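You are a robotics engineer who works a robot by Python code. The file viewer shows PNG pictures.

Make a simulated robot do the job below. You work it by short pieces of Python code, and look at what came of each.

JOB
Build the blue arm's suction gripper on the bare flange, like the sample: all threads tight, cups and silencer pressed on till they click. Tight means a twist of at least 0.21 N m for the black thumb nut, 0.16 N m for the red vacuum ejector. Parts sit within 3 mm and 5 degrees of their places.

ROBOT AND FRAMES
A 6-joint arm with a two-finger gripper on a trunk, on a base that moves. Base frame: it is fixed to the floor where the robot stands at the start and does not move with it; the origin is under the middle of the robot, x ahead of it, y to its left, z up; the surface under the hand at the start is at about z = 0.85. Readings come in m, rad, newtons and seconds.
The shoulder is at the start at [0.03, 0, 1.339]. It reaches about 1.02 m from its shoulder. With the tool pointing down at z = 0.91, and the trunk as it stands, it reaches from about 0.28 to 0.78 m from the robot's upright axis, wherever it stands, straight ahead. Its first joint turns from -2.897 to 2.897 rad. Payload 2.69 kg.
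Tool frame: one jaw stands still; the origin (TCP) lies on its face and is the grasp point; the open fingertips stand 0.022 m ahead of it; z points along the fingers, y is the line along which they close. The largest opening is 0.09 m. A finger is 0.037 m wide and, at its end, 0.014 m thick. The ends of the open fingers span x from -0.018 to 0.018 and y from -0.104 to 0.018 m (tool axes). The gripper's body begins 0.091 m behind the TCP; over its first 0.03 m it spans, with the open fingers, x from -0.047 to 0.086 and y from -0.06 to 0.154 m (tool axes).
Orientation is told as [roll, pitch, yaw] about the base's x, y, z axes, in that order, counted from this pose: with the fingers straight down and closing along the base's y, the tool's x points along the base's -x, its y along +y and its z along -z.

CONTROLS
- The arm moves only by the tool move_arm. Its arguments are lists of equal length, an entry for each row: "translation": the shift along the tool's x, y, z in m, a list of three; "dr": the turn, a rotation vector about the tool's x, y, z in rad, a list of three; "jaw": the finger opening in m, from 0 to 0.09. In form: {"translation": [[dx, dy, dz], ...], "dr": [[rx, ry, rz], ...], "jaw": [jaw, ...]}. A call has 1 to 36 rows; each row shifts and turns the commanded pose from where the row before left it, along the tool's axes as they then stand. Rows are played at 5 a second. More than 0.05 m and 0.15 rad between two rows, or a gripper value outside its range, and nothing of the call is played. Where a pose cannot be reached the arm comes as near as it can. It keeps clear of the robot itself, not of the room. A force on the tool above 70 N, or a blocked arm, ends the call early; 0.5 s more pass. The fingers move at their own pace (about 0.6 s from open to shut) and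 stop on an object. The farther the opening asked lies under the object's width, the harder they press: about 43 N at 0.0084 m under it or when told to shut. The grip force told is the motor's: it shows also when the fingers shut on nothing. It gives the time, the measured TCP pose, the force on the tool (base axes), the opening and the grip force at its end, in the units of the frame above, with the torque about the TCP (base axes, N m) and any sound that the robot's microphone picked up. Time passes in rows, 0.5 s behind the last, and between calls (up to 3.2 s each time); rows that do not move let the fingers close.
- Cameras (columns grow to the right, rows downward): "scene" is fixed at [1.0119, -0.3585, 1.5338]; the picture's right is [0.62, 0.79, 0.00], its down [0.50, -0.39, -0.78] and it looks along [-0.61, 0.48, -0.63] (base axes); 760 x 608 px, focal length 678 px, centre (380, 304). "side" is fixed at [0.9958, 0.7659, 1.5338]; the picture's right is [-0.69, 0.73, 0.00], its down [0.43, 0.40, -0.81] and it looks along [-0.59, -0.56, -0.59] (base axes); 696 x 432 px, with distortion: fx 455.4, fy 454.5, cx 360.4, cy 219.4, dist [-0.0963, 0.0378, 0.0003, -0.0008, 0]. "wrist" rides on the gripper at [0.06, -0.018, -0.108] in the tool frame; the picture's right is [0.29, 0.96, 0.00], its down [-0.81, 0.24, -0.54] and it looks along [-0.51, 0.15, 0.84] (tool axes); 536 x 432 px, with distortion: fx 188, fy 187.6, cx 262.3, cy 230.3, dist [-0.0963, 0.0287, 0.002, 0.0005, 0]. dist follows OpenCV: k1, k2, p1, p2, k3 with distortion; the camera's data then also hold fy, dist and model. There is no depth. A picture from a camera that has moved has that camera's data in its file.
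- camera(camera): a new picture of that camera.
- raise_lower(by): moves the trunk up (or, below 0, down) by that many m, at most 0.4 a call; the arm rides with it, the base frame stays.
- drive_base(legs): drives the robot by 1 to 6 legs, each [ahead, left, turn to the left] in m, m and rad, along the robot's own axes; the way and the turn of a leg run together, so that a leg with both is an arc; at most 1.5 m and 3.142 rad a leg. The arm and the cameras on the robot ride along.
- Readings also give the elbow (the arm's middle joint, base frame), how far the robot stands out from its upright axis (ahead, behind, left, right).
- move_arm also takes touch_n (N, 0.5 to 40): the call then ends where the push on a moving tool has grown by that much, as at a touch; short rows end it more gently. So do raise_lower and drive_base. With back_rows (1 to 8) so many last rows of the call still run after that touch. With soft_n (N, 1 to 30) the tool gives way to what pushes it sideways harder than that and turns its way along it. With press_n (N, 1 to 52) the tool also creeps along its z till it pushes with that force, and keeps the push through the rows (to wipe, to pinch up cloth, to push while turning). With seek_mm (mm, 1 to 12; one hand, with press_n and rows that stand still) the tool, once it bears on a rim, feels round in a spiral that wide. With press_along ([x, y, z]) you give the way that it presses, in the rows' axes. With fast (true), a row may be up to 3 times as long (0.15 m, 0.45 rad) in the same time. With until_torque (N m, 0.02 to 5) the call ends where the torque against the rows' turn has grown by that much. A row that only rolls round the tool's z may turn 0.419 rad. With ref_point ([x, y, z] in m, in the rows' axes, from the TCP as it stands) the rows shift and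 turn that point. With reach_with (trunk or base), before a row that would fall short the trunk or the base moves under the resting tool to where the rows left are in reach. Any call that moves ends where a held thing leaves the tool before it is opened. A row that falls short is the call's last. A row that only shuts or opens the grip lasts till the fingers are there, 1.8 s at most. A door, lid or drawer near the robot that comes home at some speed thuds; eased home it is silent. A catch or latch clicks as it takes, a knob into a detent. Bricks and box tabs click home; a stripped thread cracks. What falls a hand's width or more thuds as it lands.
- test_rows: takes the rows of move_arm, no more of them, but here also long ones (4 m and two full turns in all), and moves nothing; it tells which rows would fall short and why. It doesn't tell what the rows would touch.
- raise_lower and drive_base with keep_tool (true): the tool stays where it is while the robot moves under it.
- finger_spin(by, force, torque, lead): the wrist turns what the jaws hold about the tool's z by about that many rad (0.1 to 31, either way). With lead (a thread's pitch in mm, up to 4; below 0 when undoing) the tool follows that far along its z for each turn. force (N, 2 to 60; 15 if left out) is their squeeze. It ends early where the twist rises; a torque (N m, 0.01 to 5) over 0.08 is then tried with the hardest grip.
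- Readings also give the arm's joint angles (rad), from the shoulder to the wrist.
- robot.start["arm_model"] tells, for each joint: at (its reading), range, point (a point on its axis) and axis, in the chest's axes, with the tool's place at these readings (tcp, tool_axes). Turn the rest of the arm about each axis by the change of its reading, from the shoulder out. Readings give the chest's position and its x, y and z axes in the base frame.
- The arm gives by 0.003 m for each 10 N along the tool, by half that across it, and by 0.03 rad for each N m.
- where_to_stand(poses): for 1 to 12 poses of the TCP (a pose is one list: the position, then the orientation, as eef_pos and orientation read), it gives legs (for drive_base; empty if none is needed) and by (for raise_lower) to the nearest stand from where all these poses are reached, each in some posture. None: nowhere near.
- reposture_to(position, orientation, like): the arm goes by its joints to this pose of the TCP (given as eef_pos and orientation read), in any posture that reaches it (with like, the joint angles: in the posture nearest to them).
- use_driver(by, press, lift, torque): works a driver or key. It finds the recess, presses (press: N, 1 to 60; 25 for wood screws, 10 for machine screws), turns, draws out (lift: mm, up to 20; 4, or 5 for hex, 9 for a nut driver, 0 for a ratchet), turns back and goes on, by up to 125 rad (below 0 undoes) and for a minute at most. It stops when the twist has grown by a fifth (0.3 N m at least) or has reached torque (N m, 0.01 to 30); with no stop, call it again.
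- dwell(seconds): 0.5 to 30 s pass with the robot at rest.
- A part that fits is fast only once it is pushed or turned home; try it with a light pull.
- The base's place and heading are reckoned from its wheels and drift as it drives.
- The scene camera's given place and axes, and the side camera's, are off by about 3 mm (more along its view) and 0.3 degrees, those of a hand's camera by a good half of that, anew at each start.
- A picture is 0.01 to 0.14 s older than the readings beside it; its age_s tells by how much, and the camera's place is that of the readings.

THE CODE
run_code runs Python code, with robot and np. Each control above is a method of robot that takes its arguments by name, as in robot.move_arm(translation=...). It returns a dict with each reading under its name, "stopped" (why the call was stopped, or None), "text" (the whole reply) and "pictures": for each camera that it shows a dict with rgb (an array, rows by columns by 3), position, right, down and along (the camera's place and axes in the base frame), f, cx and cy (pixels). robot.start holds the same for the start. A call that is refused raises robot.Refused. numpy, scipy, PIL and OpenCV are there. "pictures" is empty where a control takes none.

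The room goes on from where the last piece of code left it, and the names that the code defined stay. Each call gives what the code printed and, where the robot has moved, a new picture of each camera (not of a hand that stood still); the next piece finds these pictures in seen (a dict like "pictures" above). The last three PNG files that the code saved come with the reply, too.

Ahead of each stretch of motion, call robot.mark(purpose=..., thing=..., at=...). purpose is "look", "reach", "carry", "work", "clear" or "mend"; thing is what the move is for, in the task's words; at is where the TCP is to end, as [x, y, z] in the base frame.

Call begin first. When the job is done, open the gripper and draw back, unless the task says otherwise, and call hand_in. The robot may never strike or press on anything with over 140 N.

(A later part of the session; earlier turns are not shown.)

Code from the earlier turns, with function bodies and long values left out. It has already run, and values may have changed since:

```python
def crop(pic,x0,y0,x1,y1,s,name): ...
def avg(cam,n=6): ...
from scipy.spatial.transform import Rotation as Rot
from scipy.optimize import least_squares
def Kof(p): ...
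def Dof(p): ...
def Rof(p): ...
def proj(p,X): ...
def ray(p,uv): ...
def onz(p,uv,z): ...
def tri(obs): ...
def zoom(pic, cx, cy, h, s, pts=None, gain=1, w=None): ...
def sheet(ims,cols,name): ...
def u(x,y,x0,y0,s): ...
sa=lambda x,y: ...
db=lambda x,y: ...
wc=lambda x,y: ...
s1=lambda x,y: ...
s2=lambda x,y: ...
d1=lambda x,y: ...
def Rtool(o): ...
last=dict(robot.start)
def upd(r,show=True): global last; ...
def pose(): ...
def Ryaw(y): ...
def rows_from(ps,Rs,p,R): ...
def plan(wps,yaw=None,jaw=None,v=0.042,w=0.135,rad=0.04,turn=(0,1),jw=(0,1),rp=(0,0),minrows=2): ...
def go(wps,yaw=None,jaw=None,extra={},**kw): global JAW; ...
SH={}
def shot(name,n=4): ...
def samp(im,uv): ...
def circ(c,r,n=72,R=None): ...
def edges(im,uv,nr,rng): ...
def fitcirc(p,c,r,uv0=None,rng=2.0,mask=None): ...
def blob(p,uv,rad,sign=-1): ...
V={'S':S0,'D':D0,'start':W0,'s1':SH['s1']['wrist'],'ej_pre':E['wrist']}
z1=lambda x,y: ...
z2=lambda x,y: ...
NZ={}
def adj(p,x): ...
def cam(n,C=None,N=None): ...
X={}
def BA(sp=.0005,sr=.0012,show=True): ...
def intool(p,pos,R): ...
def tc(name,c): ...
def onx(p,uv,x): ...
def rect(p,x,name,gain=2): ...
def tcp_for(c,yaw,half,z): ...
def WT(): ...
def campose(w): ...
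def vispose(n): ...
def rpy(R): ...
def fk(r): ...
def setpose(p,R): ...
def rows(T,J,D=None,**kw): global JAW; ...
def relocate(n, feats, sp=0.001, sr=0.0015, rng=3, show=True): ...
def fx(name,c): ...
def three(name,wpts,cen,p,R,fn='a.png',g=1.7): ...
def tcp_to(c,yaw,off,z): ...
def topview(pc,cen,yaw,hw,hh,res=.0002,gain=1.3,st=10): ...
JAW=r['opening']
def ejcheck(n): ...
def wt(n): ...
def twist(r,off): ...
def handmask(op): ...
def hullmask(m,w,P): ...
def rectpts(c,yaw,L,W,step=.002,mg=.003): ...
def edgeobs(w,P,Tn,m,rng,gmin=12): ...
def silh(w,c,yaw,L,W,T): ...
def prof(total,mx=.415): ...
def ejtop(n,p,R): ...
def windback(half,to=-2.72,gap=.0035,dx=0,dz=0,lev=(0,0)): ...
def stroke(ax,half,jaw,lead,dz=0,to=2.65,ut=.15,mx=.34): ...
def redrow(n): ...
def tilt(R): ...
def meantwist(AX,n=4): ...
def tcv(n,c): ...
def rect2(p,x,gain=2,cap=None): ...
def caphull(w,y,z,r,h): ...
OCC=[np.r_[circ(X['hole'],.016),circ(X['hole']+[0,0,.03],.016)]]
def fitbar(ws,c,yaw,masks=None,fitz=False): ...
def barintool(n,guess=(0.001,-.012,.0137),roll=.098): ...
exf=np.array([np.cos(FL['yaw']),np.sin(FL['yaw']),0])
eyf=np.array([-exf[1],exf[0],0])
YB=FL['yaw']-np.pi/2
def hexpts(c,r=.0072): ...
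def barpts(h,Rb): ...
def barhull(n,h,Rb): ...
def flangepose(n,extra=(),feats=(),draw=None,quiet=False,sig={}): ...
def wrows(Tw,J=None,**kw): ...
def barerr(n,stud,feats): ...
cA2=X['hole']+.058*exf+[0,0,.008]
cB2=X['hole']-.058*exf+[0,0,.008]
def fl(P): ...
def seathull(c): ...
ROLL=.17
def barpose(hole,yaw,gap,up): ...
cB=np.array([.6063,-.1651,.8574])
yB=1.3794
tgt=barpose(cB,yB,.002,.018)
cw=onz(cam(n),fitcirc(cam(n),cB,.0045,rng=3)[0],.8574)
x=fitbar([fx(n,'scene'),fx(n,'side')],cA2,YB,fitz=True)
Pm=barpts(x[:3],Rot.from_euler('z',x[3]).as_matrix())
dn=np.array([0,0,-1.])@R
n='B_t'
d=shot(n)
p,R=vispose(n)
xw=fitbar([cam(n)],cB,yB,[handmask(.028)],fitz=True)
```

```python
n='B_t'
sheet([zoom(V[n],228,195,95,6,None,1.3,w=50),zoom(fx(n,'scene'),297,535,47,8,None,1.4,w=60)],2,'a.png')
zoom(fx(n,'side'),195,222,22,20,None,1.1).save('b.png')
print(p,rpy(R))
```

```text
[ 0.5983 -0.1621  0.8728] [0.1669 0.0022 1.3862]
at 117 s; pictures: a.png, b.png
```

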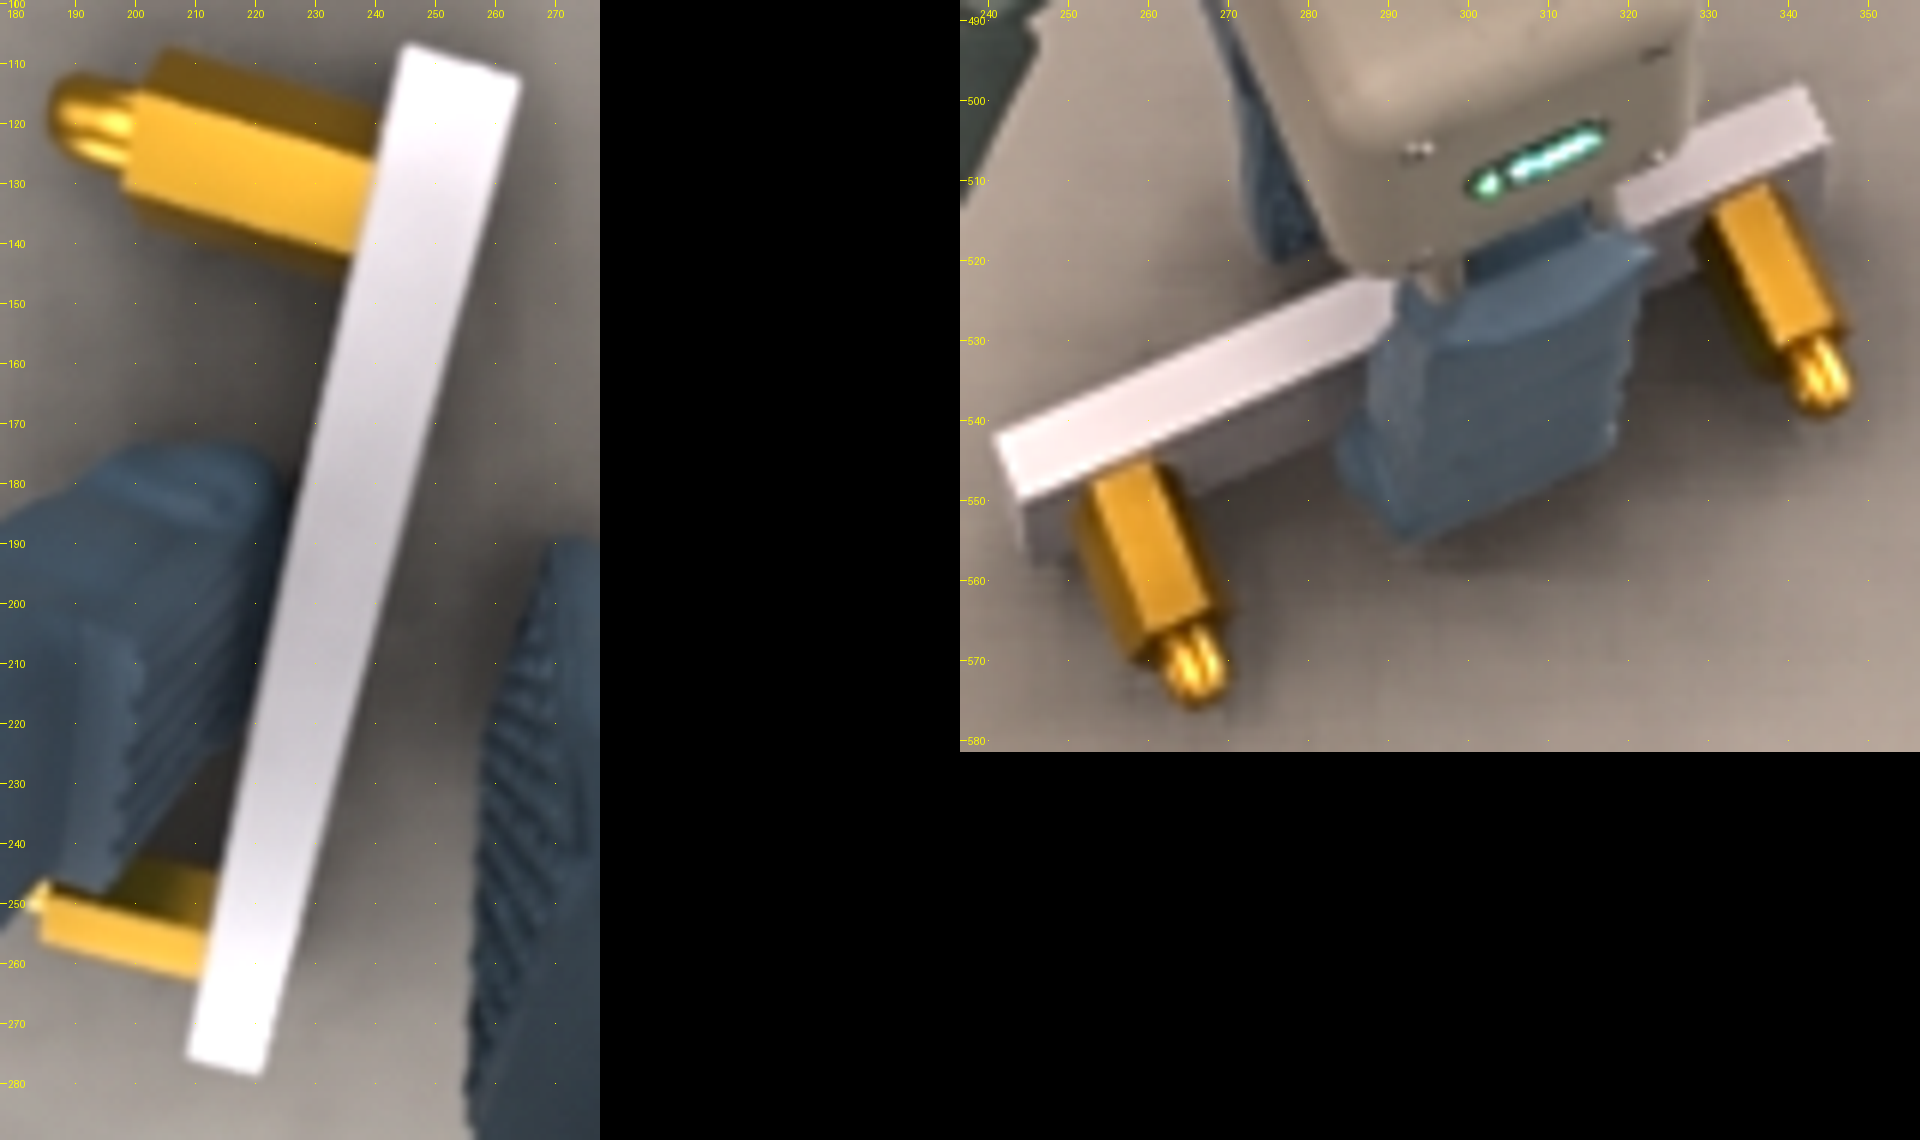

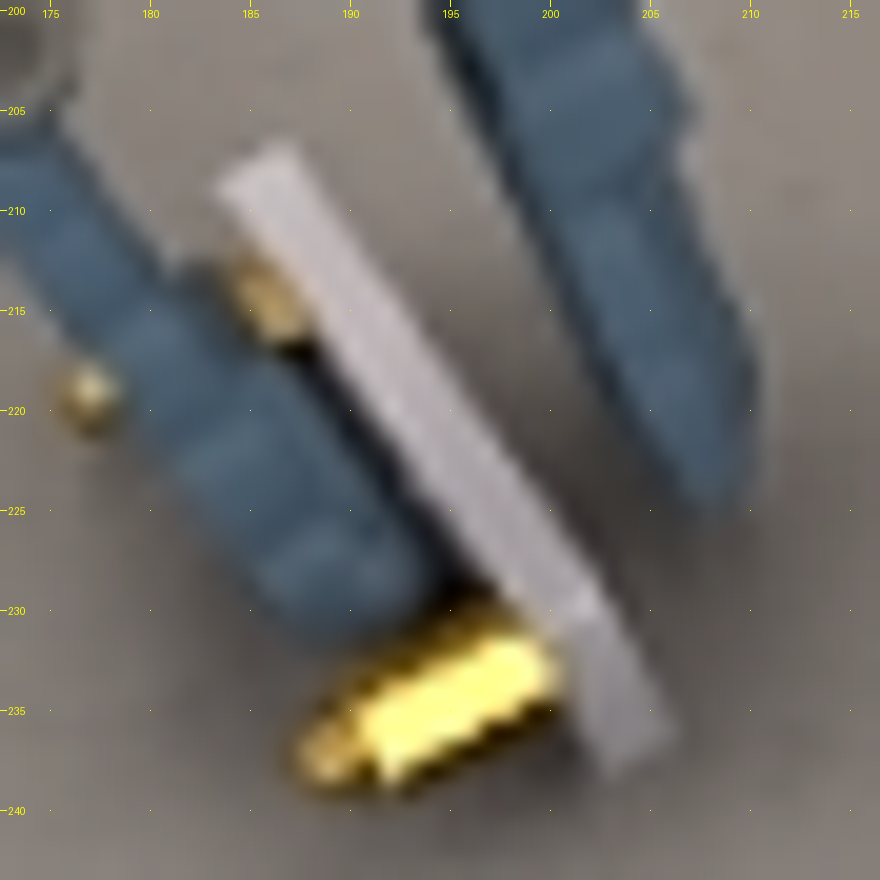

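```python
n='B_t'
ob=[('w',(-.06,.012,0),(244.8,106.3)),('w',(-.06,.012,-.01),(264.2,112.3)),('w',(.06,.012,0),(208.2,275.8)),('w',(.06,.012,-.01),(221.4,278.7)),('w',(-.0496,.0063,.022),(200.5,114)),('w',(-.0424,.0063,.022),(197.3,130.5)),
('s',(-.06,.012,-.01),(240.3,541.8)),('s',(-.06,.012,0),(243.6,550.3)),('s',(.06,.012,-.01),(341.5,497.7)),('s',(.06,.012,0),(345.7,505.3)),('s',(-.06,-.012,0),(244.8,558.7)),('s',(-.0496,.0063,.022),(260.7,567)),('s',(.0424,.0063,.022),(339.5,531)),
('d',(-.06,.012,0),(183.2,208.5)),('d',(-.06,.012,-.01),(186.8,206.5)),('d',(.06,-.012,0),(203.2,238.7)),('d',(.06,-.012,-.01),(206.7,236.3)),('d',(.046,0,.029),(188.3,237.3)),('d',(-.046,0,.029),(176.8,219.5))]
Tf=lambda x,P:x[:3]+Rot.from_euler('xyz',x[3:6]).apply(P)
def f(x):
    C=dict(w=cam(n,None,{n:x[6:]}),s=fx(n,'scene'),d=fx(n,'side'))
    return np.concatenate([x[6:]/np.array([.001]*3+[.0013]*3)]+[(proj(C[c],Tf(x,P))[0]-uv)/.4 for c,P,uv in ob])
s=least_squares(f,np.r_[.625,-.168,.86,1.57,0,1.38,np.zeros(6)],x_scale=1e-3); xs=s.x; print(xs,np.round(s.fun*.4,1)); NZ[n]=xs[6:]; p,R=vispose(n)
eo=np.array([np.sin(xs[5]),-np.cos(xs[5]),0]); Pv=Tf(xs,(0,-.012,-.01))
sec=lambda Q:np.round([(Q-Pv)@eo*1e3,(Q[2]-.8474)*1e3],1)
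for P in[(0,-.012,-.01),(0,-.012,0),(0,.012,0),(0,.012,-.01),(0,-.0063,.022),(0,-.0035,.03)]: print(P,sec(Tf(xs,P)))
def capc(op): y=-op-.0072; return np.array([0,y,-.080+np.sqrt(.0925**2-(y+.047)**2)])
print('capsule',sec(p+R@capc(.0284)),'tip',sec(p+R@[0,0,.022]),'bar in tool',(xs[:3]-p)@R,p)
```

```text
[ 0.6228 -0.1684  0.8595  1.7509  0.009   1.3875  0.0003 -0.0004 -0.0001
  0.      0.     -0.0002] [ 0.1 -0.2 -0.   0.   0.  -0.1 -0.2 -0.5  0.4  0.1  0.3  0.1 -0.6 -0.1
 -0.6  1.2  0.7 -0.9  0.2  0.1  0.2 -0.1 -0.   0.1 -0.4 -0.   0.2  0.1
 -0.  -0.4 -0.3 -0.2 -0.1 -0.1 -0.1  0.  -0.3 -0.3 -0.1  0.1  0.   0.6
 -0.4  0.2]
(0, -0.012, -0.01) [0.  2.1]
(0, -0.012, 0) [9.8 0.3]
(0, 0.012, 0) [14.1 24. ]
(0, 0.012, -0.01) [ 4.3 25.7]
(0, -0.0063, 0.022) [32.5  2. ]
(0, -0.0035, 0.03) [40.9  3.3]
capsule [19.6  7.7] tip [-17.2   3.6] bar in tool [ 0.0012 -0.0273  0.0087] [ 0.598  -0.1626  0.8727]
at 117 s; pictures: none, as the robot has not moved
```

```python
robot.mark(purpose='mend',thing='second cup bar',at=(p-.0255*eo+[0,0,.016]).tolist())
up=np.array([0,0,1.])
wrows([eo*.001+up*.005,eo*.0005+up*.007,up*.004]+[-eo*.003]*9)
n='B_up'; d=shot(n); V[n]=d['wrist']; p,R=vispose(n); print(sec(p+R@capc(.0284)))
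```

```text
time: 120.0 | eef_pos: [0.5707, -0.1563, 0.8892] | orientation: [0.168, 0.001, 1.386] | wrist_force: [-0.3, -0.3, -0.4] | wrist_torque: [-0.04, 0.01, 0.0] | opening: 0.0284 | grasp_force: 0.1 | joint angles: [0.525, 1.038, 0.0, 1.307, -0.068, 0.951, -1.868] | joints allow a turn about the tool's z of: [4.887, -1.047]
B_up cam in tool [ 0.0591 -0.0186 -0.1098] [-0.514   0.1532  0.844 ]
[-7.5 25.9]
at 120 s; pictures: scene, wrist, side
```

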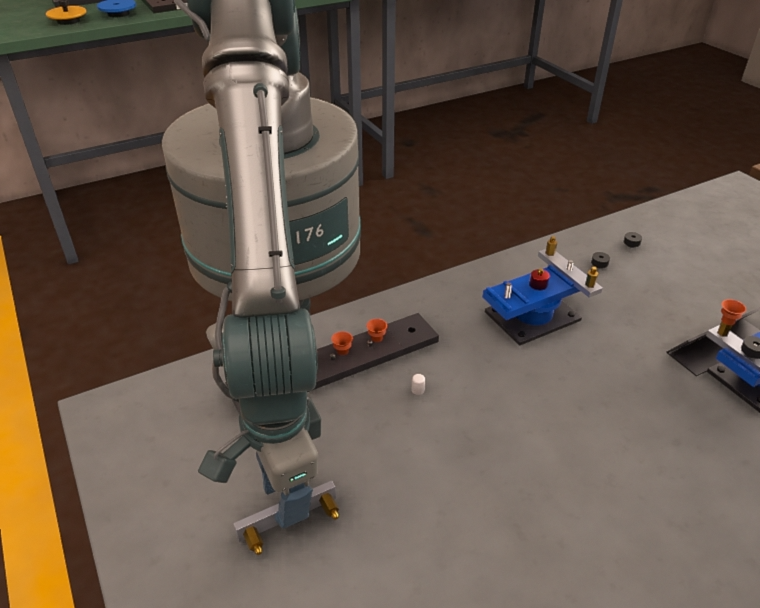

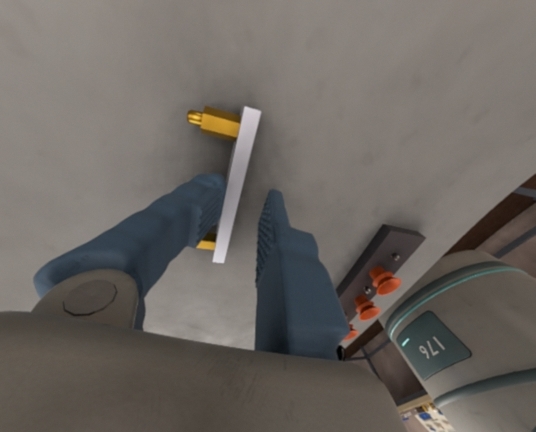

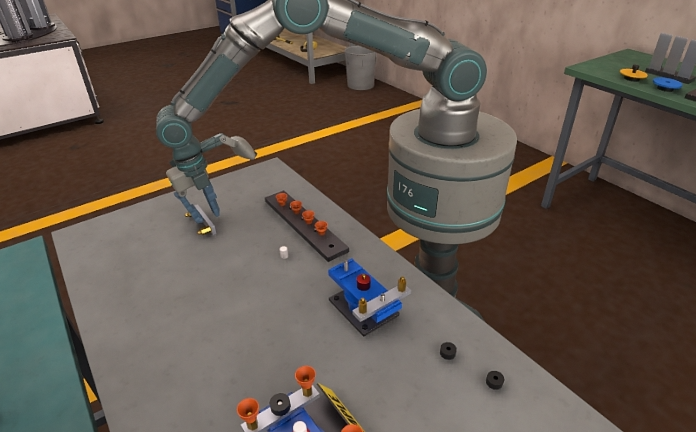

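```python
def sidebar(n,x0):
    # bar lying on its side: fit upper side face outline and hex ends in all views
    P,Tn=rectpts(np.zeros(3),0,.06,.005,mg=.001); P=np.c_[P[:,0],P[:,2]+.012,P[:,1]-.005]; Tn=Tn[:,[0,2,1]]
    x=np.r_[x0,np.zeros(6)]
    def cams(x): return [cam(n,None,{n:x[6:]}),fx(n,'scene'),fx(n,'side')]
    for rng in(3,1.5,1.):
        obs=[edgeobs(w,Tf(x,P),Tf(x,Tn)-x[:3],handmask(SH[n]['open']) if i==0 else None,rng,30) for i,w in enumerate(cams(x))]
        f=lambda x:np.concatenate([x[6:]/np.array([.001]*3+[.0013]*3),[(x[3]-x0[3])/.002,x[4]/.002,(Tf(x,(0,-.012,0))[2]-.8474)/.0004]]+[((proj(w,Tf(x,P[ok]))-q)*nr).sum(1)/.8 for w,(ok,q,nr) in zip(cams(x),obs)])
        x=least_squares(f,x,loss='soft_l1',x_scale=1e-3).x
    NZ[n]=x[6:]; Pm=Tf(x,np.r_[P[::3],barpts(np.zeros(3),np.eye(3))[-44:]]); w,S,D=cams(x)
    sheet([zoom(w,*proj(w,x[:3])[0]-[10,5],90,4,proj(w,Pm),1.2,w=55),zoom(S,*proj(S,x[:3])[0],45,8,proj(S,Pm),1.3,w=60)],2,'a.png'); print(x); return x[:6]
xs2=sidebar('B_up',np.r_[Pv[:2]+eo[:2]*(-.0147),.8594,np.pi/2,0,1.386]); p,R=vispose('B_up')
eo=np.array([np.sin(xs2[5]),-np.cos(xs2[5]),0]); Pv=Tf(xs2,(0,-.012,-.01)); print('capsule',sec(p+R@capc(.0284)))
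c1=np.r_[Pv[:2],.8474]+eo*.009+up*.038; R1=Rtool([.05,0,xs2[5]]); tgt=c1-R1@capc(.034)
setpose(p,R); robot.mark(purpose='mend',thing='second cup bar',at=tgt.tolist())
go([p+up*.009+eo*.0005,tgt],yaw=xs2[5],rp=(.05,0),jaw=.034,v=.006,rad=.004,jw=(.15,1))
n='B_up2'; d=shot(n); V[n]=d['wrist']
xs3=sidebar(n,xs2); p,R=vispose(n); print('capsule',sec(p+R@capc(last['opening'])))
```

```text
[ 0.5977 -0.1632  0.8596  1.571  -0.0006  1.3939 -0.0007 -0.0016  0.0002
 -0.0003  0.0002 -0.0002]
capsule [17.  24.7]
time: 121.9 | eef_pos: [0.5575, -0.1539, 0.8985] | orientation: [0.058, 0.003, 1.383] | wrist_force: [-0.7, 0.2, 0.0] | wrist_torque: [-0.01, -0.01, -0.01] | opening: 0.0346 | grasp_force: 0.1 | joint angles: [0.548, 0.941, 0.0, 1.484, -0.031, 0.766, -1.911] | joints allow a turn about the tool's z of: [4.887, -1.047]
   rows 7 err mm [ 0.6493  1.9766 -1.2617]
B_up2 cam in tool [ 0.0601 -0.0178 -0.1088] [-0.5139  0.1543  0.8439]
[ 0.5968 -0.1629  0.8593  1.5711  0.0009  1.3864 -0.0001 -0.0021 -0.0002
 -0.0002  0.0003 -0.0004]
capsule [10.  36.2]
at 122 s; pictures: scene, wrist, side, a.png
```

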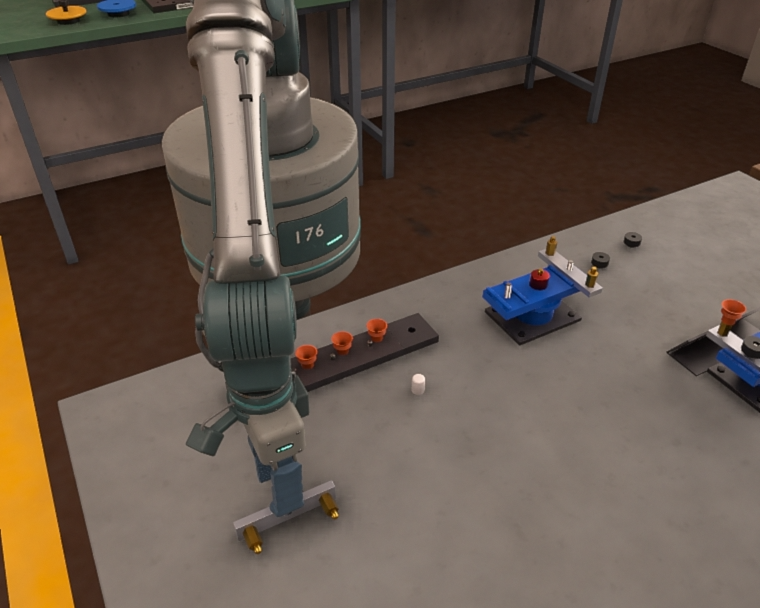

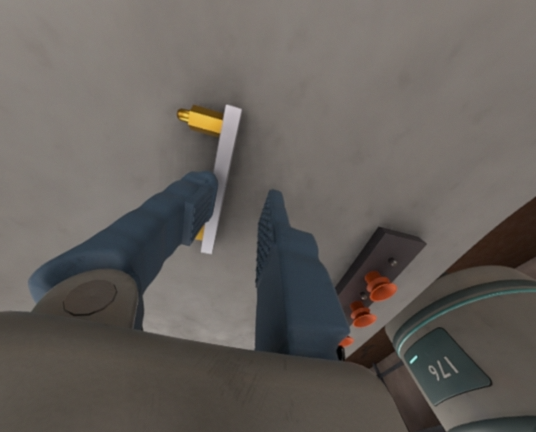

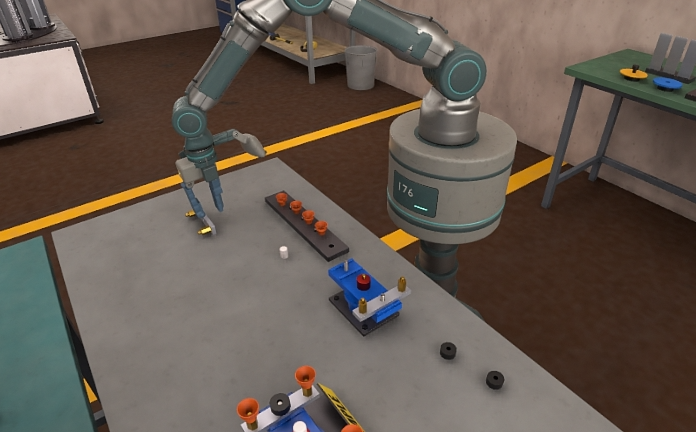

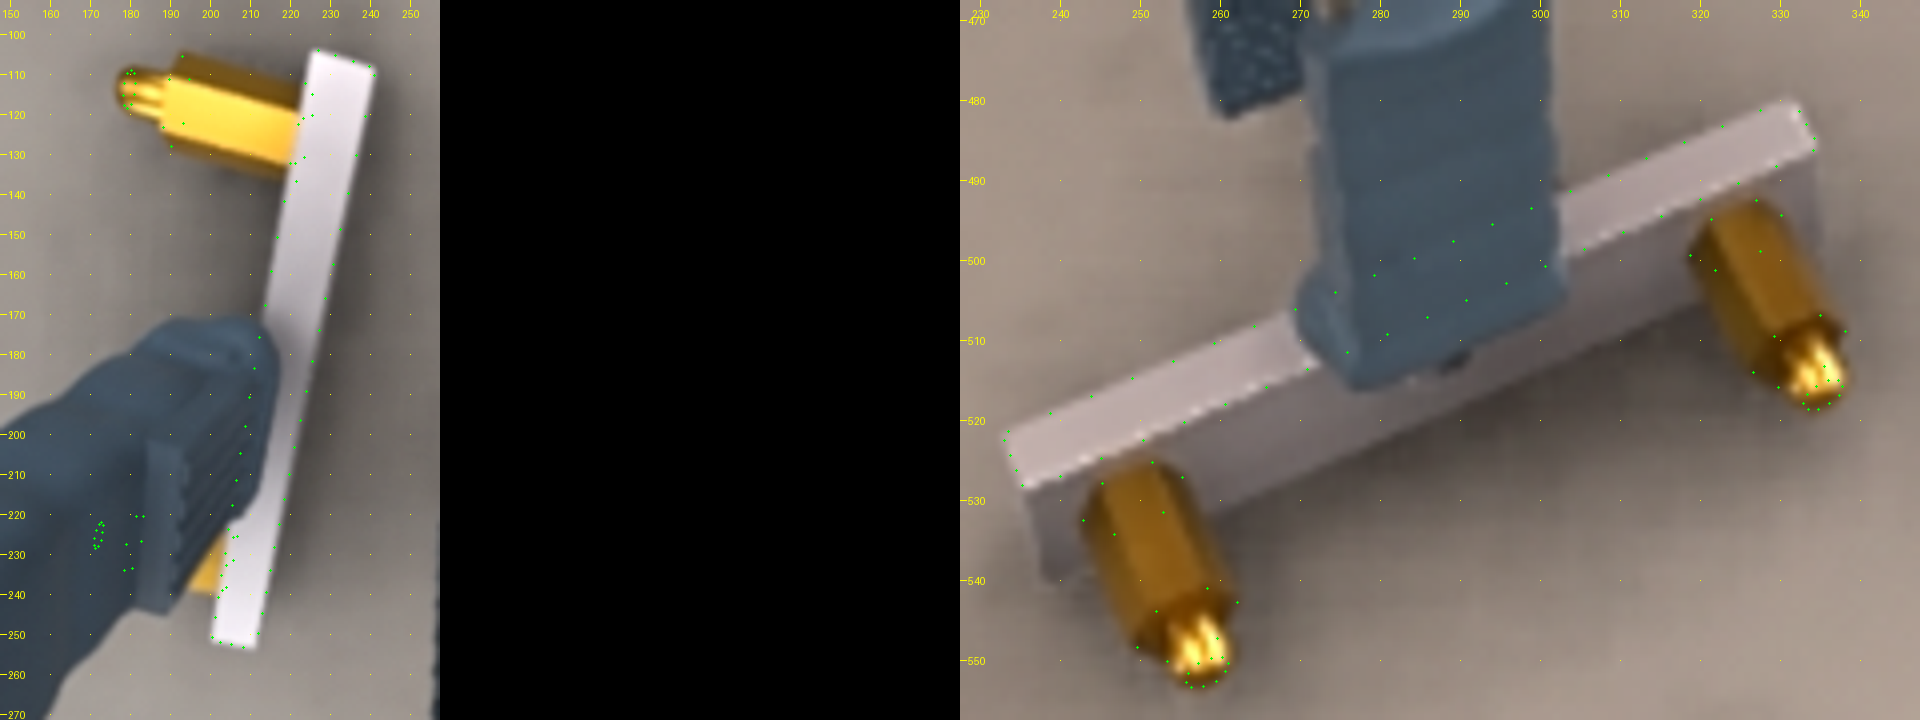

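```python
eo=np.array([np.sin(xs3[5]),-np.cos(xs3[5]),0]); Pv=Tf(xs3,(0,-.012,-.01)); s0=sec(p+R@capc(last['opening'])); print(s0)
robot.mark(purpose='mend',thing='second cup bar',at=(p-.027*eo-[0,0,.008]).tolist())
ds=(3.0-s0[0])/1e3
wrows([eo*ds*.6-up*.001,eo*ds*.4-up*.0025])
wrows([up*0]*2+[-eo*.0016]*12,press_n=4)
n='B_up3'; d=shot(n); V[n]=d['wrist']; p,R=vispose(n); print('capsule',sec(p+R@capc(last['opening'])))
```

```text
[11.1 36.2]
time: 122.6 | eef_pos: [0.5484, -0.1533, 0.8954] | orientation: [0.056, 0.003, 1.383] | wrist_force: [-0.1, -0.2, -0.1] | wrist_torque: [-0.01, 0.02, -0.01] | opening: 0.0346 | grasp_force: 0.0 | joint angles: [0.553, 0.932, 0.0, 1.517, -0.033, 0.742, -1.915] | joints allow a turn about the tool's z of: [4.887, -1.047]
time: 125.8 | eef_pos: [0.5279, -0.1506, 0.889] | orientation: [0.056, 0.003, 1.383] | wrist_force: [0.5, -0.3, -0.2] | wrist_torque: [-0.01, 0.03, -0.01] | opening: 0.0346 | grasp_force: 0.1 | joint angles: [0.565, 0.915, 0.0, 1.587, -0.037, 0.688, -1.923] | joints allow a turn about the tool's z of: [4.887, -1.047]
B_up3 cam in tool [ 0.0589 -0.0196 -0.1063] [-0.5137  0.1565  0.8436]
capsule [-17.9  25.1]
at 126 s; pictures: scene, wrist, side
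```

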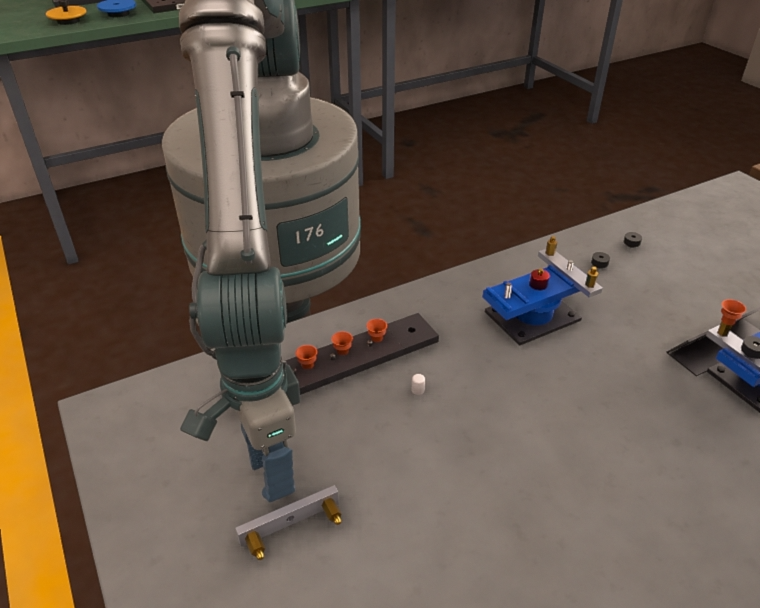

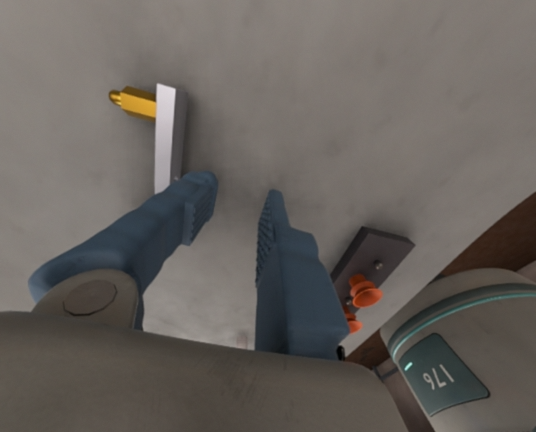

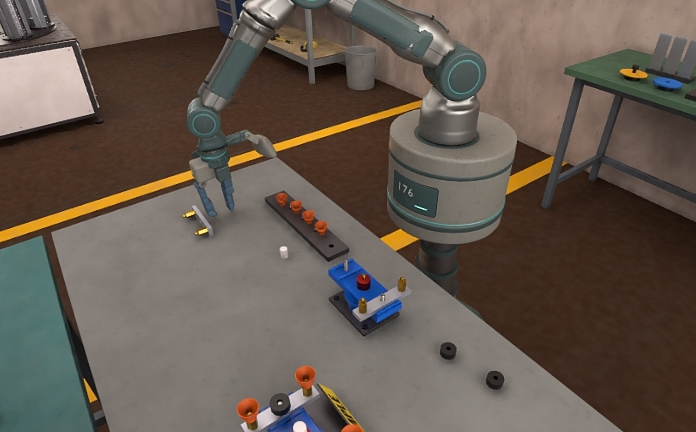

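```python
def sim(v,mut,muf,hc,com,send):
    # vectorised 2D model of the bar's cross-section
    v,mut,muf,hc,com,send=[np.array(a,float) for a in np.broadcast_arrays(v,mut,muf,hc,com,send)]
    m=.1;I=m*115e-6;k=2e4;c=40;dt=2e-5;r=.0072
    x=com.copy();z=0*x+.012;th=0*x;vx=0*x;vz=0*x;w=0*x;s=0*x+.0175
    pts=[(0,0),(.01,0),(0,.024),(.01,.024),(.032,.0057),(.032,.0183)]
    for i in range(int(.55/dt)):
        vs=np.where(s>send,-v,0);s=s+vs*dt;C,S=np.cos(th),np.sin(th);Fx=0*x;Fz=0*x-m*9.81;M=0*x
        for a,b in pts:
            rx=C*(a-com)-S*(b-.012);rz=S*(a-com)+C*(b-.012);N=np.where(z+rz<0,np.maximum(-k*(z+rz)-c*(vz+w*rx),0),0);T=-mut*N*np.tanh((vx-w*rz)/.002);Fx+=T;Fz+=N;M+=rx*N-rz*T
        bx=C*(s-x)+S*(hc-z);bz=-S*(s-x)+C*(hc-z);qx=np.clip(bx,-com,.01-com);qz=np.clip(bz,-.012,.012);dd=np.hypot(bx-qx,bz-qz)+1e-9
        nx=(C*(qx-bx)-S*(qz-bz))/dd;nz=(S*(qx-bx)+C*(qz-bz))/dd;rx=C*qx-S*qz;rz=S*qx+C*qz;ux=vx-w*rz-vs;uz=vz+w*rx
        N=np.where(dd<r,np.maximum(k*(r-dd)-c*(ux*nx+uz*nz),0),0);T=-muf*N*np.tanh((-ux*nz+uz*nx)/.002);fx_=N*nx-T*nz;fz_=N*nz+T*nx;Fx+=fx_;Fz+=fz_;M+=rx*fz_-rz*fx_
        vx+=Fx/m*dt;vz+=Fz/m*dt;w+=M/I*dt;x+=vx*dt;z+=vz*dt;th+=w*dt
    return np.round(np.degrees(th)).astype(int),np.round(x*1e3)
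vv,mt,mf,hh=np.meshgrid([.1,.15,.2,.25],[.15,.22,.3],[.3,1.],[.020,.023,.025],indexing='ij')
th,xx=sim(vv,mt,mf,hh,.009,-.02)
for i,v in enumerate([.1,.15,.2,.25]): print('v',v); print(th[i].reshape(3,-1))
print(xx[2].reshape(3,-1))
xs4=sidebar('B_up3',np.r_[xs3[:3]+eo*.007,np.pi/2,0,1.386]); p,R=vispose('B_up3')
eo=np.array([np.sin(xs4[5]),-np.cos(xs4[5]),0]); Pv=Tf(xs4,(0,-.012,-.01)); print('capsule',sec(p+R@capc(last['opening'])),sec(p+R@[0,0,.022]))
```

```text
v 0.1
[[ 0  0  0  0  0  0]
 [ 0  0  0  0  0  0]
 [ 0  0 90  0  0  0]]
v 0.15
[[ 0  0  0  0  0  0]
 [ 0  0  0  0  0  0]
 [ 0 90 90  0 90 90]]
v 0.2
[[  0   0   0   0   0   0]
 [  0 -14  90   0   0   0]
 [ 90  90  90   0  90  90]]
v 0.25
[[ 0  0  0  0  0  0]
 [ 0 90 90  0  0 90]
 [90 90 90  0 90 90]]
[[-42. -44. -42. -42. -42. -42.]
 [-37. -33. -24. -37. -37. -38.]
 [-30. -16. -15. -35. -17. -16.]]
[ 0.6045 -0.1643  0.8594  1.5711  0.0001  1.3847 -0.0002 -0.0002 -0.0009
 -0.0001  0.0001 -0.    ]
capsule [-25.4  25.7] [-67.7  18.5]
at 126 s; pictures: a.png
```

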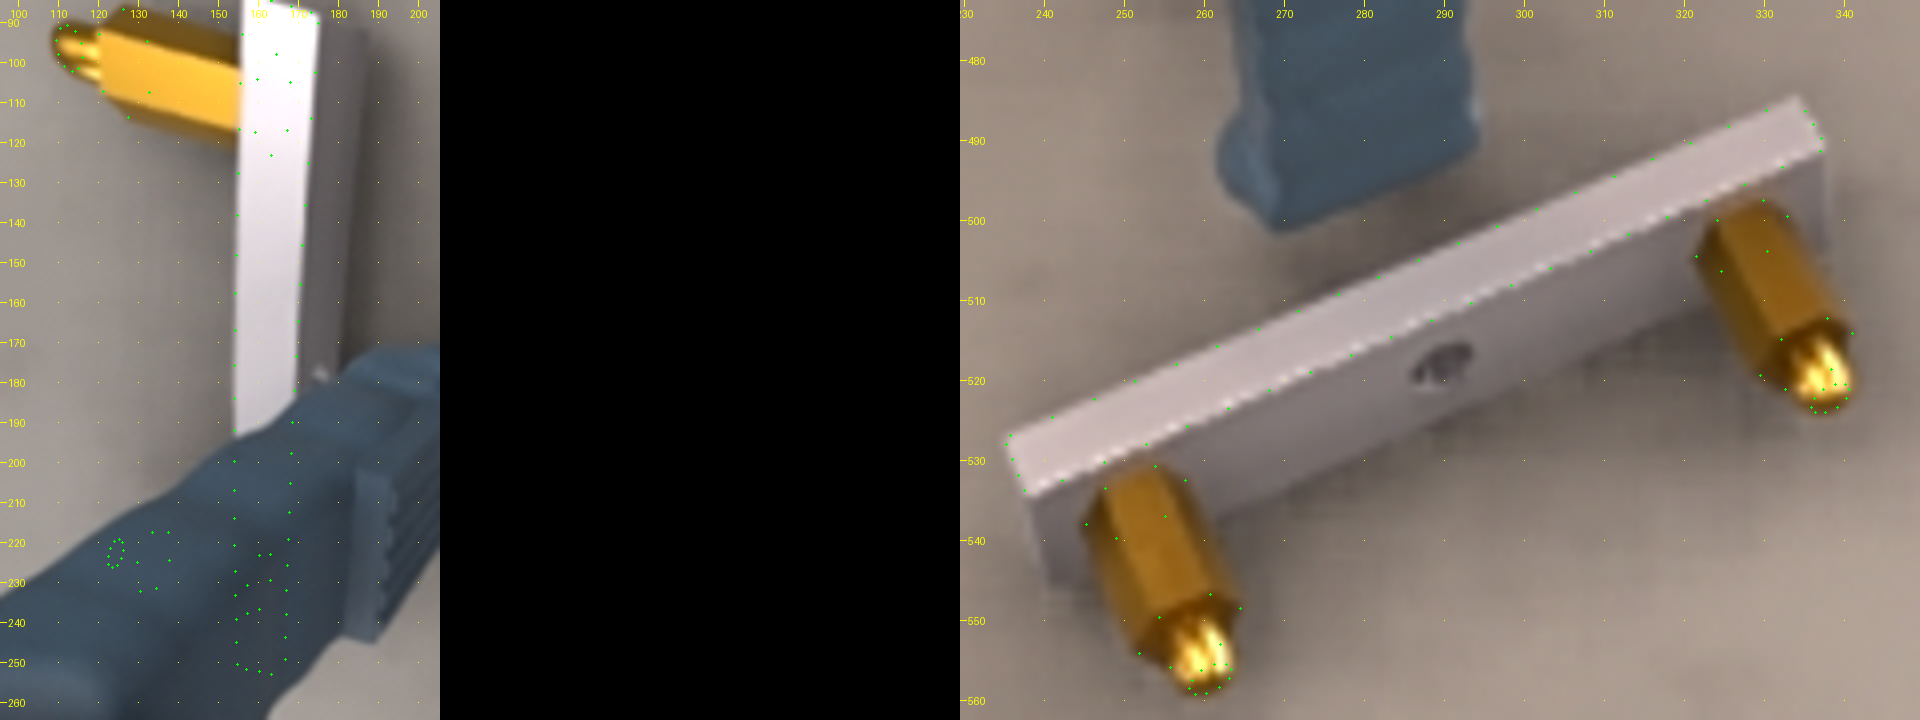

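```python
print('LED',tri([(tc('ej_pre','scene'),(432,224.7)),(tc('ej_pre','side'),(311,174)),(tc('start','scene'),(20.7,92.7))]))
print('screw',tri([(tc('ej_pre','scene'),(440.5,231)),(tc('start','scene'),(33,117))]))
for nn,uv in(('ej_pre',(192,172)),('s1',(77,161)),('B_g',(212,182))): print(nn,onx(WT(),uv,.0145),capc(SH[nn]['open']))
def sim2(roll,depth,hp,dop,mut,muf,com=.009,ret=.05):
    roll,depth,hp,dop,mut,muf=[np.array(a,float) for a in np.broadcast_arrays(roll,depth,hp,dop,mut,muf)]
    m=.1;I=m*115e-6;k=2e4;c=40;dt=2.5e-5;r=.0072
    Cr,Sr=np.cos(roll),np.sin(roll); th=roll.copy()
    x=Cr*com-Sr*.012; z=hp+Sr*com+Cr*.012; vx=0*x;vz=0*x;w=0*x
    pts=[(0,0),(.01,0),(0,.024),(.01,.024),(.032,.0057),(.032,.0183)]; mn=th.copy()
    for i in range(int(1.1/dt)):
        t=i*dt; o=np.minimum(.06*t,dop); vo=np.where(o<dop,.06,0); sh=-ret*max(t-.4,0); vs=-ret*(t>.4)
        a_,b_=-r-o,depth-.3*o; s=Cr*a_-Sr*b_+sh; hc=hp+Sr*a_+Cr*b_; vcs=vs+(-Cr+.3*Sr)*vo; vch=(-Sr-.3*Cr)*vo
        C,S=np.cos(th),np.sin(th);Fx=0*x;Fz=0*x-m*9.81;M=0*x
        for j,(a,b) in enumerate(pts):
            rx=C*(a-com)-S*(b-.012);rz=S*(a-com)+C*(b-.012);N=np.where(z+rz<0,np.maximum(-k*(z+rz)-c*(vz+w*rx),0),0);T=-mut*N*np.tanh((vx-w*rz)/.002);Fx+=T;Fz+=N;M+=rx*N-rz*T
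            if j==3:
                pa=Cr*(x+rx-sh)+Sr*(z+rz-hp)-.01; pb=-Sr*(x+rx-sh)+Cr*(z+rz-hp); ux=vx-w*rz-vs;uz=vz+w*rx
                N=np.where((pa>0)&(pa<.001)&(pb>depth-.0144),np.maximum(k*pa+c*(ux*Cr+uz*Sr),0),0);T=-N*np.tanh((-ux*Sr+uz*Cr)/.002);f1=-N*Cr-T*Sr;f2=-N*Sr+T*Cr;Fx+=f1;Fz+=f2;M+=rx*f2-rz*f1
        a2,b2=.011,depth-.0134
        for s_,h_,r_,v1,v2,mu in((s,hc,r,vcs,vch,muf),(Cr*a2-Sr*b2+sh,hp+Sr*a2+Cr*b2,.001,vs,0,1.)):
            bx=C*(s_-x)+S*(h_-z);bz=-S*(s_-x)+C*(h_-z);qx=np.clip(bx,-com,.01-com);qz=np.clip(bz,-.012,.012);dd=np.hypot(bx-qx,bz-qz)+1e-9
            nx=(C*(qx-bx)-S*(qz-bz))/dd;nz=(S*(qx-bx)+C*(qz-bz))/dd;rx=C*qx-S*qz;rz=S*qx+C*qz;ux=vx-w*rz-v1;uz=vz+w*rx-v2
            N=np.where(dd<r_,np.maximum(k*(r_-dd)-c*(ux*nx+uz*nz),0),0);T=-mu*N*np.tanh((-ux*nz+uz*nx)/.002);f1=N*nx-T*nz;f2=N*nz+T*nx;Fx+=f1;Fz+=f2;M+=rx*f2-rz*f1
        vx+=Fx/m*dt;vz+=Fz/m*dt;w+=M/I*dt;x+=vx*dt;z+=vz*dt;th+=w*dt; mn=np.minimum(mn,th)
    return np.round(np.degrees(th)).astype(int),np.round(np.degrees(mn)).astype(int),np.round(x*1e3).astype(int)
ro,de,do,mt,mf=np.meshgrid(np.radians([48,54,60]),[.016,.019,.0215],[.003,.006],[.2,.33],[.3,.6,1.],indexing='ij')
hp=.002-((de-.3*do-.0056)*np.cos(ro)-(.0183+do)*np.sin(ro))
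th,mn,xx=sim2(ro,de,hp,do,mt,mf)
for i in np.ndindex(3,3,2): print(round(np.degrees(ro[i][0,0])),de[i][0,0],do[i][0,0],round(hp[i][0,0],4),th[i].ravel(),mn[i].ravel(),xx[i].ravel())
```

```text
LED (array([-0.    , -0.061 , -0.1114]), [array([0. , 0.2]), array([ 0.2, -0.1]), array([-0.4, -0.1])])
screw (array([-0.0146, -0.0605, -0.0968]), [array([0.1, 0.2]), array([ 0.2, -0.4])])
ej_pre [ 0.0145 -0.0536  0.0157] [ 0.     -0.041   0.0123]
s1 [ 0.0145 -0.106  -0.0125] [ 0.     -0.0973 -0.0024]
B_g [ 0.0145 -0.0381  0.0076] [ 0.     -0.0217  0.009 ]
48 0.016 0.003 0.0115 [90  0  0 90  0  0] [18 -1  0 19  0  0] [-17 -35 -35 -16 -35 -35]
48 0.016 0.006 0.0143 [ 0  0  0 90  0 90] [ -1 -14 -14  10  -5 -15] [-32 -32 -32 -16 -32 -25]
48 0.019 0.003 0.0095 [90 90  0 90 90 90] [24 18 -3 25 21  9] [-17 -19 -37 -16 -17 -22]
48 0.019 0.006 0.0123 [ 0  0  0 90 90  0] [ -1  -1 -15  16   9  -5] [-34 -34 -34 -16 -19 -34]
48 0.0215 0.003 0.0078 [90 90 90 90 90 90] [29 27 24 29 27 25] [-16 -17 -19 -15 -16 -17]
48 0.0215 0.006 0.0106 [90 90  0 90 90 90] [20 16 -1 21 18 14] [-18 -19 -36 -16 -17 -19]
54 0.016 0.003 0.0136 [ 0  0  0 90  0  0] [-2 -8 -3  9 -8  0] [-33 -33 -33 -18 -33 -33]
54 0.016 0.006 0.0166 [-14 -14 -14 -14 -14 -14] [-15 -17 -19 -15 -17 -20] [17 12  9 13  9  6]
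54 0.019 0.003 0.0119 [ 0  0  0 90  0  1] [ -1  -7 -14  18   0  -9] [-36 -36 -35 -18 -35 -35]
54 0.019 0.006 0.0148 [-14 -14 -14 -14 -14 -14] [-15 -17 -18 -15 -16 -16] [ 9  8  5 10 10  7]
54 0.0215 0.003 0.0104 [90 90  0 90 90 90] [24 16 -3 24 20  9] [-18 -21 -38 -17 -19 -23]
54 0.0215 0.006 0.0134 [-14 -14 -14 -14 -14 -14] [-15 -16 -16 -15 -15 -16] [11 10  3 10  8  7]
60 0.016 0.003 0.0157 [  0 -14 -14 -14 -14 -14] [-16 -14 -15 -16 -15 -15] [ 9 11  4 11 11  5]
60 0.016 0.006 0.0187 [-14 -14 -14 -14 -14 -14] [-17 -19 -16 -17 -19 -16] [19  8  1 17  6  0]
60 0.019 0.003 0.0142 [-14 -14 -14 -14 -14 -14] [-16 -17 -18 -15 -16 -18] [9 4 5 6 6 2]
60 0.019 0.006 0.0172 [-14 -14 -14 -14 -14 -14] [-16 -18 -18 -17 -17 -18] [13 10  8 15 10  5]
60 0.0215 0.003 0.0129 [-14 -14 -14  90 -14 -14] [-14 -16 -17  13 -15 -16] [  4   4   4 -19   5   3]
60 0.0215 0.006 0.016 [-14 -14 -14 -14 -14 -14] [-16 -16 -17 -16 -17 -16] [14  6  4 11 10  7]
at 126 s; pictures: none, as the robot has not moved
```

```python
def sim3(cfg,roll,depth,hp,dop,mut,muf,com,vup=0.,ret=.04,T=1.3):
    cfg,roll,depth,hp,dop,mut,muf,com,vup=[np.array(a,float) for a in np.broadcast_arrays(cfg,roll,depth,hp,dop,mut,muf,com,vup)]
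    m=.1;I=m*115e-6;k=2e4;c=40;dt=3e-5;r=.0072; B=cfg>0   # cfg +1: fixed jaw on the top face
    Cr,Sr=np.cos(roll),np.sin(roll); th=roll.copy()
    x=Cr*com-Sr*.012; z=hp+Sr*com+Cr*.012; vx=0*x;vz=0*x;w=0*x
    pts=[(0,0),(.01,0),(0,.024),(.01,.024),(.032,.0057),(.032,.0183)]; mn=th.copy(); tdone=0*x+9
    af=np.where(B,.01,0.)
    for i in range(int(T/dt)):
        t=i*dt; o=np.minimum(.06*t,dop); vo=np.where(o<dop,.06,0); sh=-ret*max(t-.35,0); vs=-ret*(t>.35); hh=hp-sh*vup; vh=-vs*vup
        a_,b_=af-cfg*(.01+r+o),depth+.3*o*-1; s=Cr*a_-Sr*b_+sh; hc=hh+Sr*a_+Cr*b_; vcs=vs+(-cfg*Cr+.3*Sr)*vo; vch=vh+(-cfg*Sr-.3*Cr)*vo
        C,S=np.cos(th),np.sin(th);Fx=0*x;Fz=0*x-m*9.81;M=0*x
        for j,(a,b) in enumerate(pts):
            rx=C*(a-com)-S*(b-.012);rz=S*(a-com)+C*(b-.012);N=np.where(z+rz<0,np.maximum(-k*(z+rz)-c*(vz+w*rx),0),0);Tt=-mut*N*np.tanh((vx-w*rz)/.002);Fx+=Tt;Fz+=N;M+=rx*N-rz*Tt
            if j in(2,3):
                pa=cfg*(Cr*(x+rx-sh)+Sr*(z+rz-hh)-af); pb=-Sr*(x+rx-sh)+Cr*(z+rz-hh); ux=vx-w*rz-vs;uz=vz+w*rx-vh
                N=np.where((pa>0)&(pa<.001)&(pb>depth-.0144),np.maximum(k*pa+c*cfg*(ux*Cr+uz*Sr),0),0);Tt=-N*np.tanh((-ux*Sr+uz*Cr)/.002);f1=-cfg*N*Cr-Tt*Sr;f2=-cfg*N*Sr+Tt*Cr;Fx+=f1;Fz+=f2;M+=rx*f2-rz*f1
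        a2,b2=af+cfg*.001,depth-.0134
        for s_,h_,r_,v1,v2,mu in((s,hc,r,vcs,vch,muf),(Cr*a2-Sr*b2+sh,hh+Sr*a2+Cr*b2,.001,vs,vh,1.)):
            bx=C*(s_-x)+S*(h_-z);bz=-S*(s_-x)+C*(h_-z);qx=np.clip(bx,-com,.01-com);qz=np.clip(bz,-.012,.012);dd=np.hypot(bx-qx,bz-qz)+1e-9
            nx=(C*(qx-bx)-S*(qz-bz))/dd;nz=(S*(qx-bx)+C*(qz-bz))/dd;rx=C*qx-S*qz;rz=S*qx+C*qz;ux=vx-w*rz-v1;uz=vz+w*rx-v2
            N=np.where(dd<r_,np.maximum(k*(r_-dd)-c*(ux*nx+uz*nz),0),0);Tt=-mu*N*np.tanh((-ux*nz+uz*nx)/.002);f1=N*nx-Tt*nz;f2=N*nz+Tt*nx;Fx+=f1;Fz+=f2;M+=rx*f2-rz*f1
        vx+=Fx/m*dt;vz+=Fz/m*dt;w+=M/I*dt;x+=vx*dt;z+=vz*dt;th+=w*dt; mn=np.minimum(mn,th); tdone=np.where((th>1.5)&(tdone>8),-sh,tdone)
    return np.round(np.degrees(th)).astype(int),np.round(np.degrees(mn)).astype(int),np.round(np.minimum(tdone,.099)*1e3).astype(int)
cs=[(1,ro,de,do,vu) for ro in(32,37,42) for de in(.0195,.022) for do,vu in((.004,0),(.007,0),(.004,.4))]+[(-1,ro,de,.004,0) for ro in(28,32) for de in(.0195,.022)]
A=np.array(cs)[:,:,None]; mt,mf,cm=[a.ravel()[None] for a in np.meshgrid([.15,.3],[.3,1.],[.008,.0097],indexing='ij')]
ro=np.radians(A[:,1]); hp=np.where(A[:,0]>0,np.maximum(.001-((A[:,2]-.3*A[:,3]-.0056)*np.cos(ro)-(.0183+A[:,3])*np.sin(ro)),0),0)
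th,mn,td=sim3(A[:,0],ro,A[:,2],hp,A[:,3],mt,mf,cm,A[:,4])
for i,c_ in enumerate(cs): print(c_,round(hp[i,0],4),th[i],mn[i],td[i])
```

```text
(1, 32, 0.0195, 0.004, 0) 0.002 [48 32 48 32 50 50 50 50] [29 28 29 28 29 29 29 29] [99 99 99 99 99 99 99 99]
(1, 32, 0.0195, 0.007, 0) 0.0044 [90 90 90  0 90 90 90 90] [ 25  24  24 -10  25  25  25  25] [ 9 10  9 99  9 10 10 10]
(1, 32, 0.0195, 0.004, 0.4) 0.002 [90 90 90 90 90 90 90 90] [29 28 29 28 29 29 29 29] [ 9 10 10 10 10 10 10 11]
(1, 32, 0.022, 0.004, 0) 0.0 [48 32 48 32 50 50 50 50] [32 31 32 31 32 32 32 32] [99 99 99 99 99 99 99 99]
(1, 32, 0.022, 0.007, 0) 0.0023 [90 90 90 90 90 90 90 90] [29 28 29 28 29 29 29 29] [7 8 7 8 7 8 8 8]
(1, 32, 0.022, 0.004, 0.4) 0.0 [90 90 90 90 90 90 90 90] [32 31 32 31 32 32 32 32] [ 8  9  8 10  9  9  9  9]
(1, 37, 0.0195, 0.004, 0) 0.0043 [90 90 90 90 90 90 90 90] [30 29 28 27 30 29 29 28] [ 9 10 10 12 10 11 11 11]
(1, 37, 0.0195, 0.007, 0) 0.0068 [90 90 90  0 90 90 90 90] [25 23 22 -8 25 25 23 22] [11 13 12 99 11 12 12 13]
(1, 37, 0.0195, 0.004, 0.4) 0.0043 [90 90 90 90 90 90 90 90] [30 29 28 27 30 29 29 28] [10 13 11 15 10 12 11 13]
(1, 37, 0.022, 0.004, 0) 0.0023 [90 90 90 90 90 90 90 90] [34 33 33 33 34 33 33 33] [7 8 7 8 8 9 9 9]
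(1, 37, 0.022, 0.007, 0) 0.0048 [90 90 90 90 90 90 90 90] [28 28 28 26 29 28 28 27] [ 9 10  9 11  9 10  9 11]
(1, 37, 0.022, 0.004, 0.4) 0.0023 [90 90 90 90 90 90 90 90] [34 33 33 33 34 33 33 33] [6 9 7 9 8 9 8 9]
(1, 42, 0.0195, 0.004, 0) 0.0065 [90 90 90  0 90 90 90 90] [29 28 25 -6 29 29 26 25] [ 9 12 11 99 10 12 12 13]
(1, 42, 0.0195, 0.007, 0) 0.0092 [90  0  0  0 90 90 90 90] [22 -5 -2 -5 23 22 18 16] [12 99 99 99 12 15 14 17]
(1, 42, 0.0195, 0.004, 0.4) 0.0065 [90 90 90  0 90 90 90 90] [29 28 25 -6 29 29 26 25] [11 16 14 99 11 16 13 18]
(1, 42, 0.022, 0.004, 0) 0.0046 [90 90 90 90 90 90 90 90] [33 32 32 31 33 32 32 31] [ 6 10  8 10  8 10  9 10]
(1, 42, 0.022, 0.007, 0) 0.0073 [90 90 90  0 90 90 90 90] [27 26 24 -5 27 26 25 24] [10 13 11 99 10 13 11 14]
(1, 42, 0.022, 0.004, 0.4) 0.0046 [90 90 90 90 90 90 90 90] [33 32 32 31 33 32 32 31] [ 6 13  9 14  7 13  9 14]
(-1, 28, 0.0195, 0.004, 0) 0.0 [13 13 13 13 90 90 90 90] [13 12 13 12 16 15 16 15] [99 99 99 99 22 23 22 23]
(-1, 28, 0.022, 0.004, 0) 0.0 [12 12 12 12 90 90 90 90] [12 12 12 12 17 16 17 16] [99 99 99 99 21 22 21 22]
(-1, 32, 0.0195, 0.004, 0) 0.0 [90 17 90 17 90 90 90 90] [18 16 17 16 20 19 20 19] [23 99 23 99 22 22 22 22]
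(-1, 32, 0.022, 0.004, 0) 0.0 [90 16 90 16 90 90 90 90] [20 16 20 16 21 21 21 21] [21 99 21 99 21 21 21 21]
at 126 s; pictures: none, as the robot has not moved
```

```python
yS=xs4[5]-np.pi
tgt=np.r_[xs4[:2],.8474+.022+.031]+eo*.004
setpose(p,R); robot.mark(purpose='mend',thing='second cup bar',at=tgt.tolist())
go([[p[0],p[1],.925],[tgt[0],tgt[1],.925],tgt],yaw=yS,jaw=.020,v=.02,w=.36,rad=.02,turn=(.12,.9),jw=(.2,1),extra=dict(fast=True))
n='B_s1'; d=shot(n); V[n]=d['wrist']
xs5=sidebar(n,xs4); p,R=vispose(n); print('top face centre in tool',(xs5[:3]-p)@R,rpy(R),tilt(R))
```

```text
time: 128.8 | eef_pos: [0.6085, -0.1629, 0.9009] | orientation: [0.002, 0.006, -1.753] | wrist_force: [-0.2, -0.4, 0.2] | wrist_torque: [-0.01, 0.01, 0.0] | opening: 0.0202 | grasp_force: 0.0 | joint angles: [0.529, 1.011, 0.0, 1.319, 0.009, 0.808, 1.216] | joints allow a turn about the tool's z of: [1.745, -4.189]
   rows 13 err mm [0.1142 2.172  0.5   ]
B_s1 cam in tool [ 0.0593 -0.0171 -0.1084] [-0.5139  0.1553  0.8437]
[ 0.6045 -0.1643  0.8594  1.5712 -0.0003  1.3835 -0.0005  0.0002  0.0003
  0.0001  0.0001  0.0001]
top face centre in tool [-0.0014 -0.0046  0.0417] [ 0.0025  0.0063 -1.7533] [ 0.0058 -0.0036]
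at 129 s; pictures: scene, wrist, side, a.png
```

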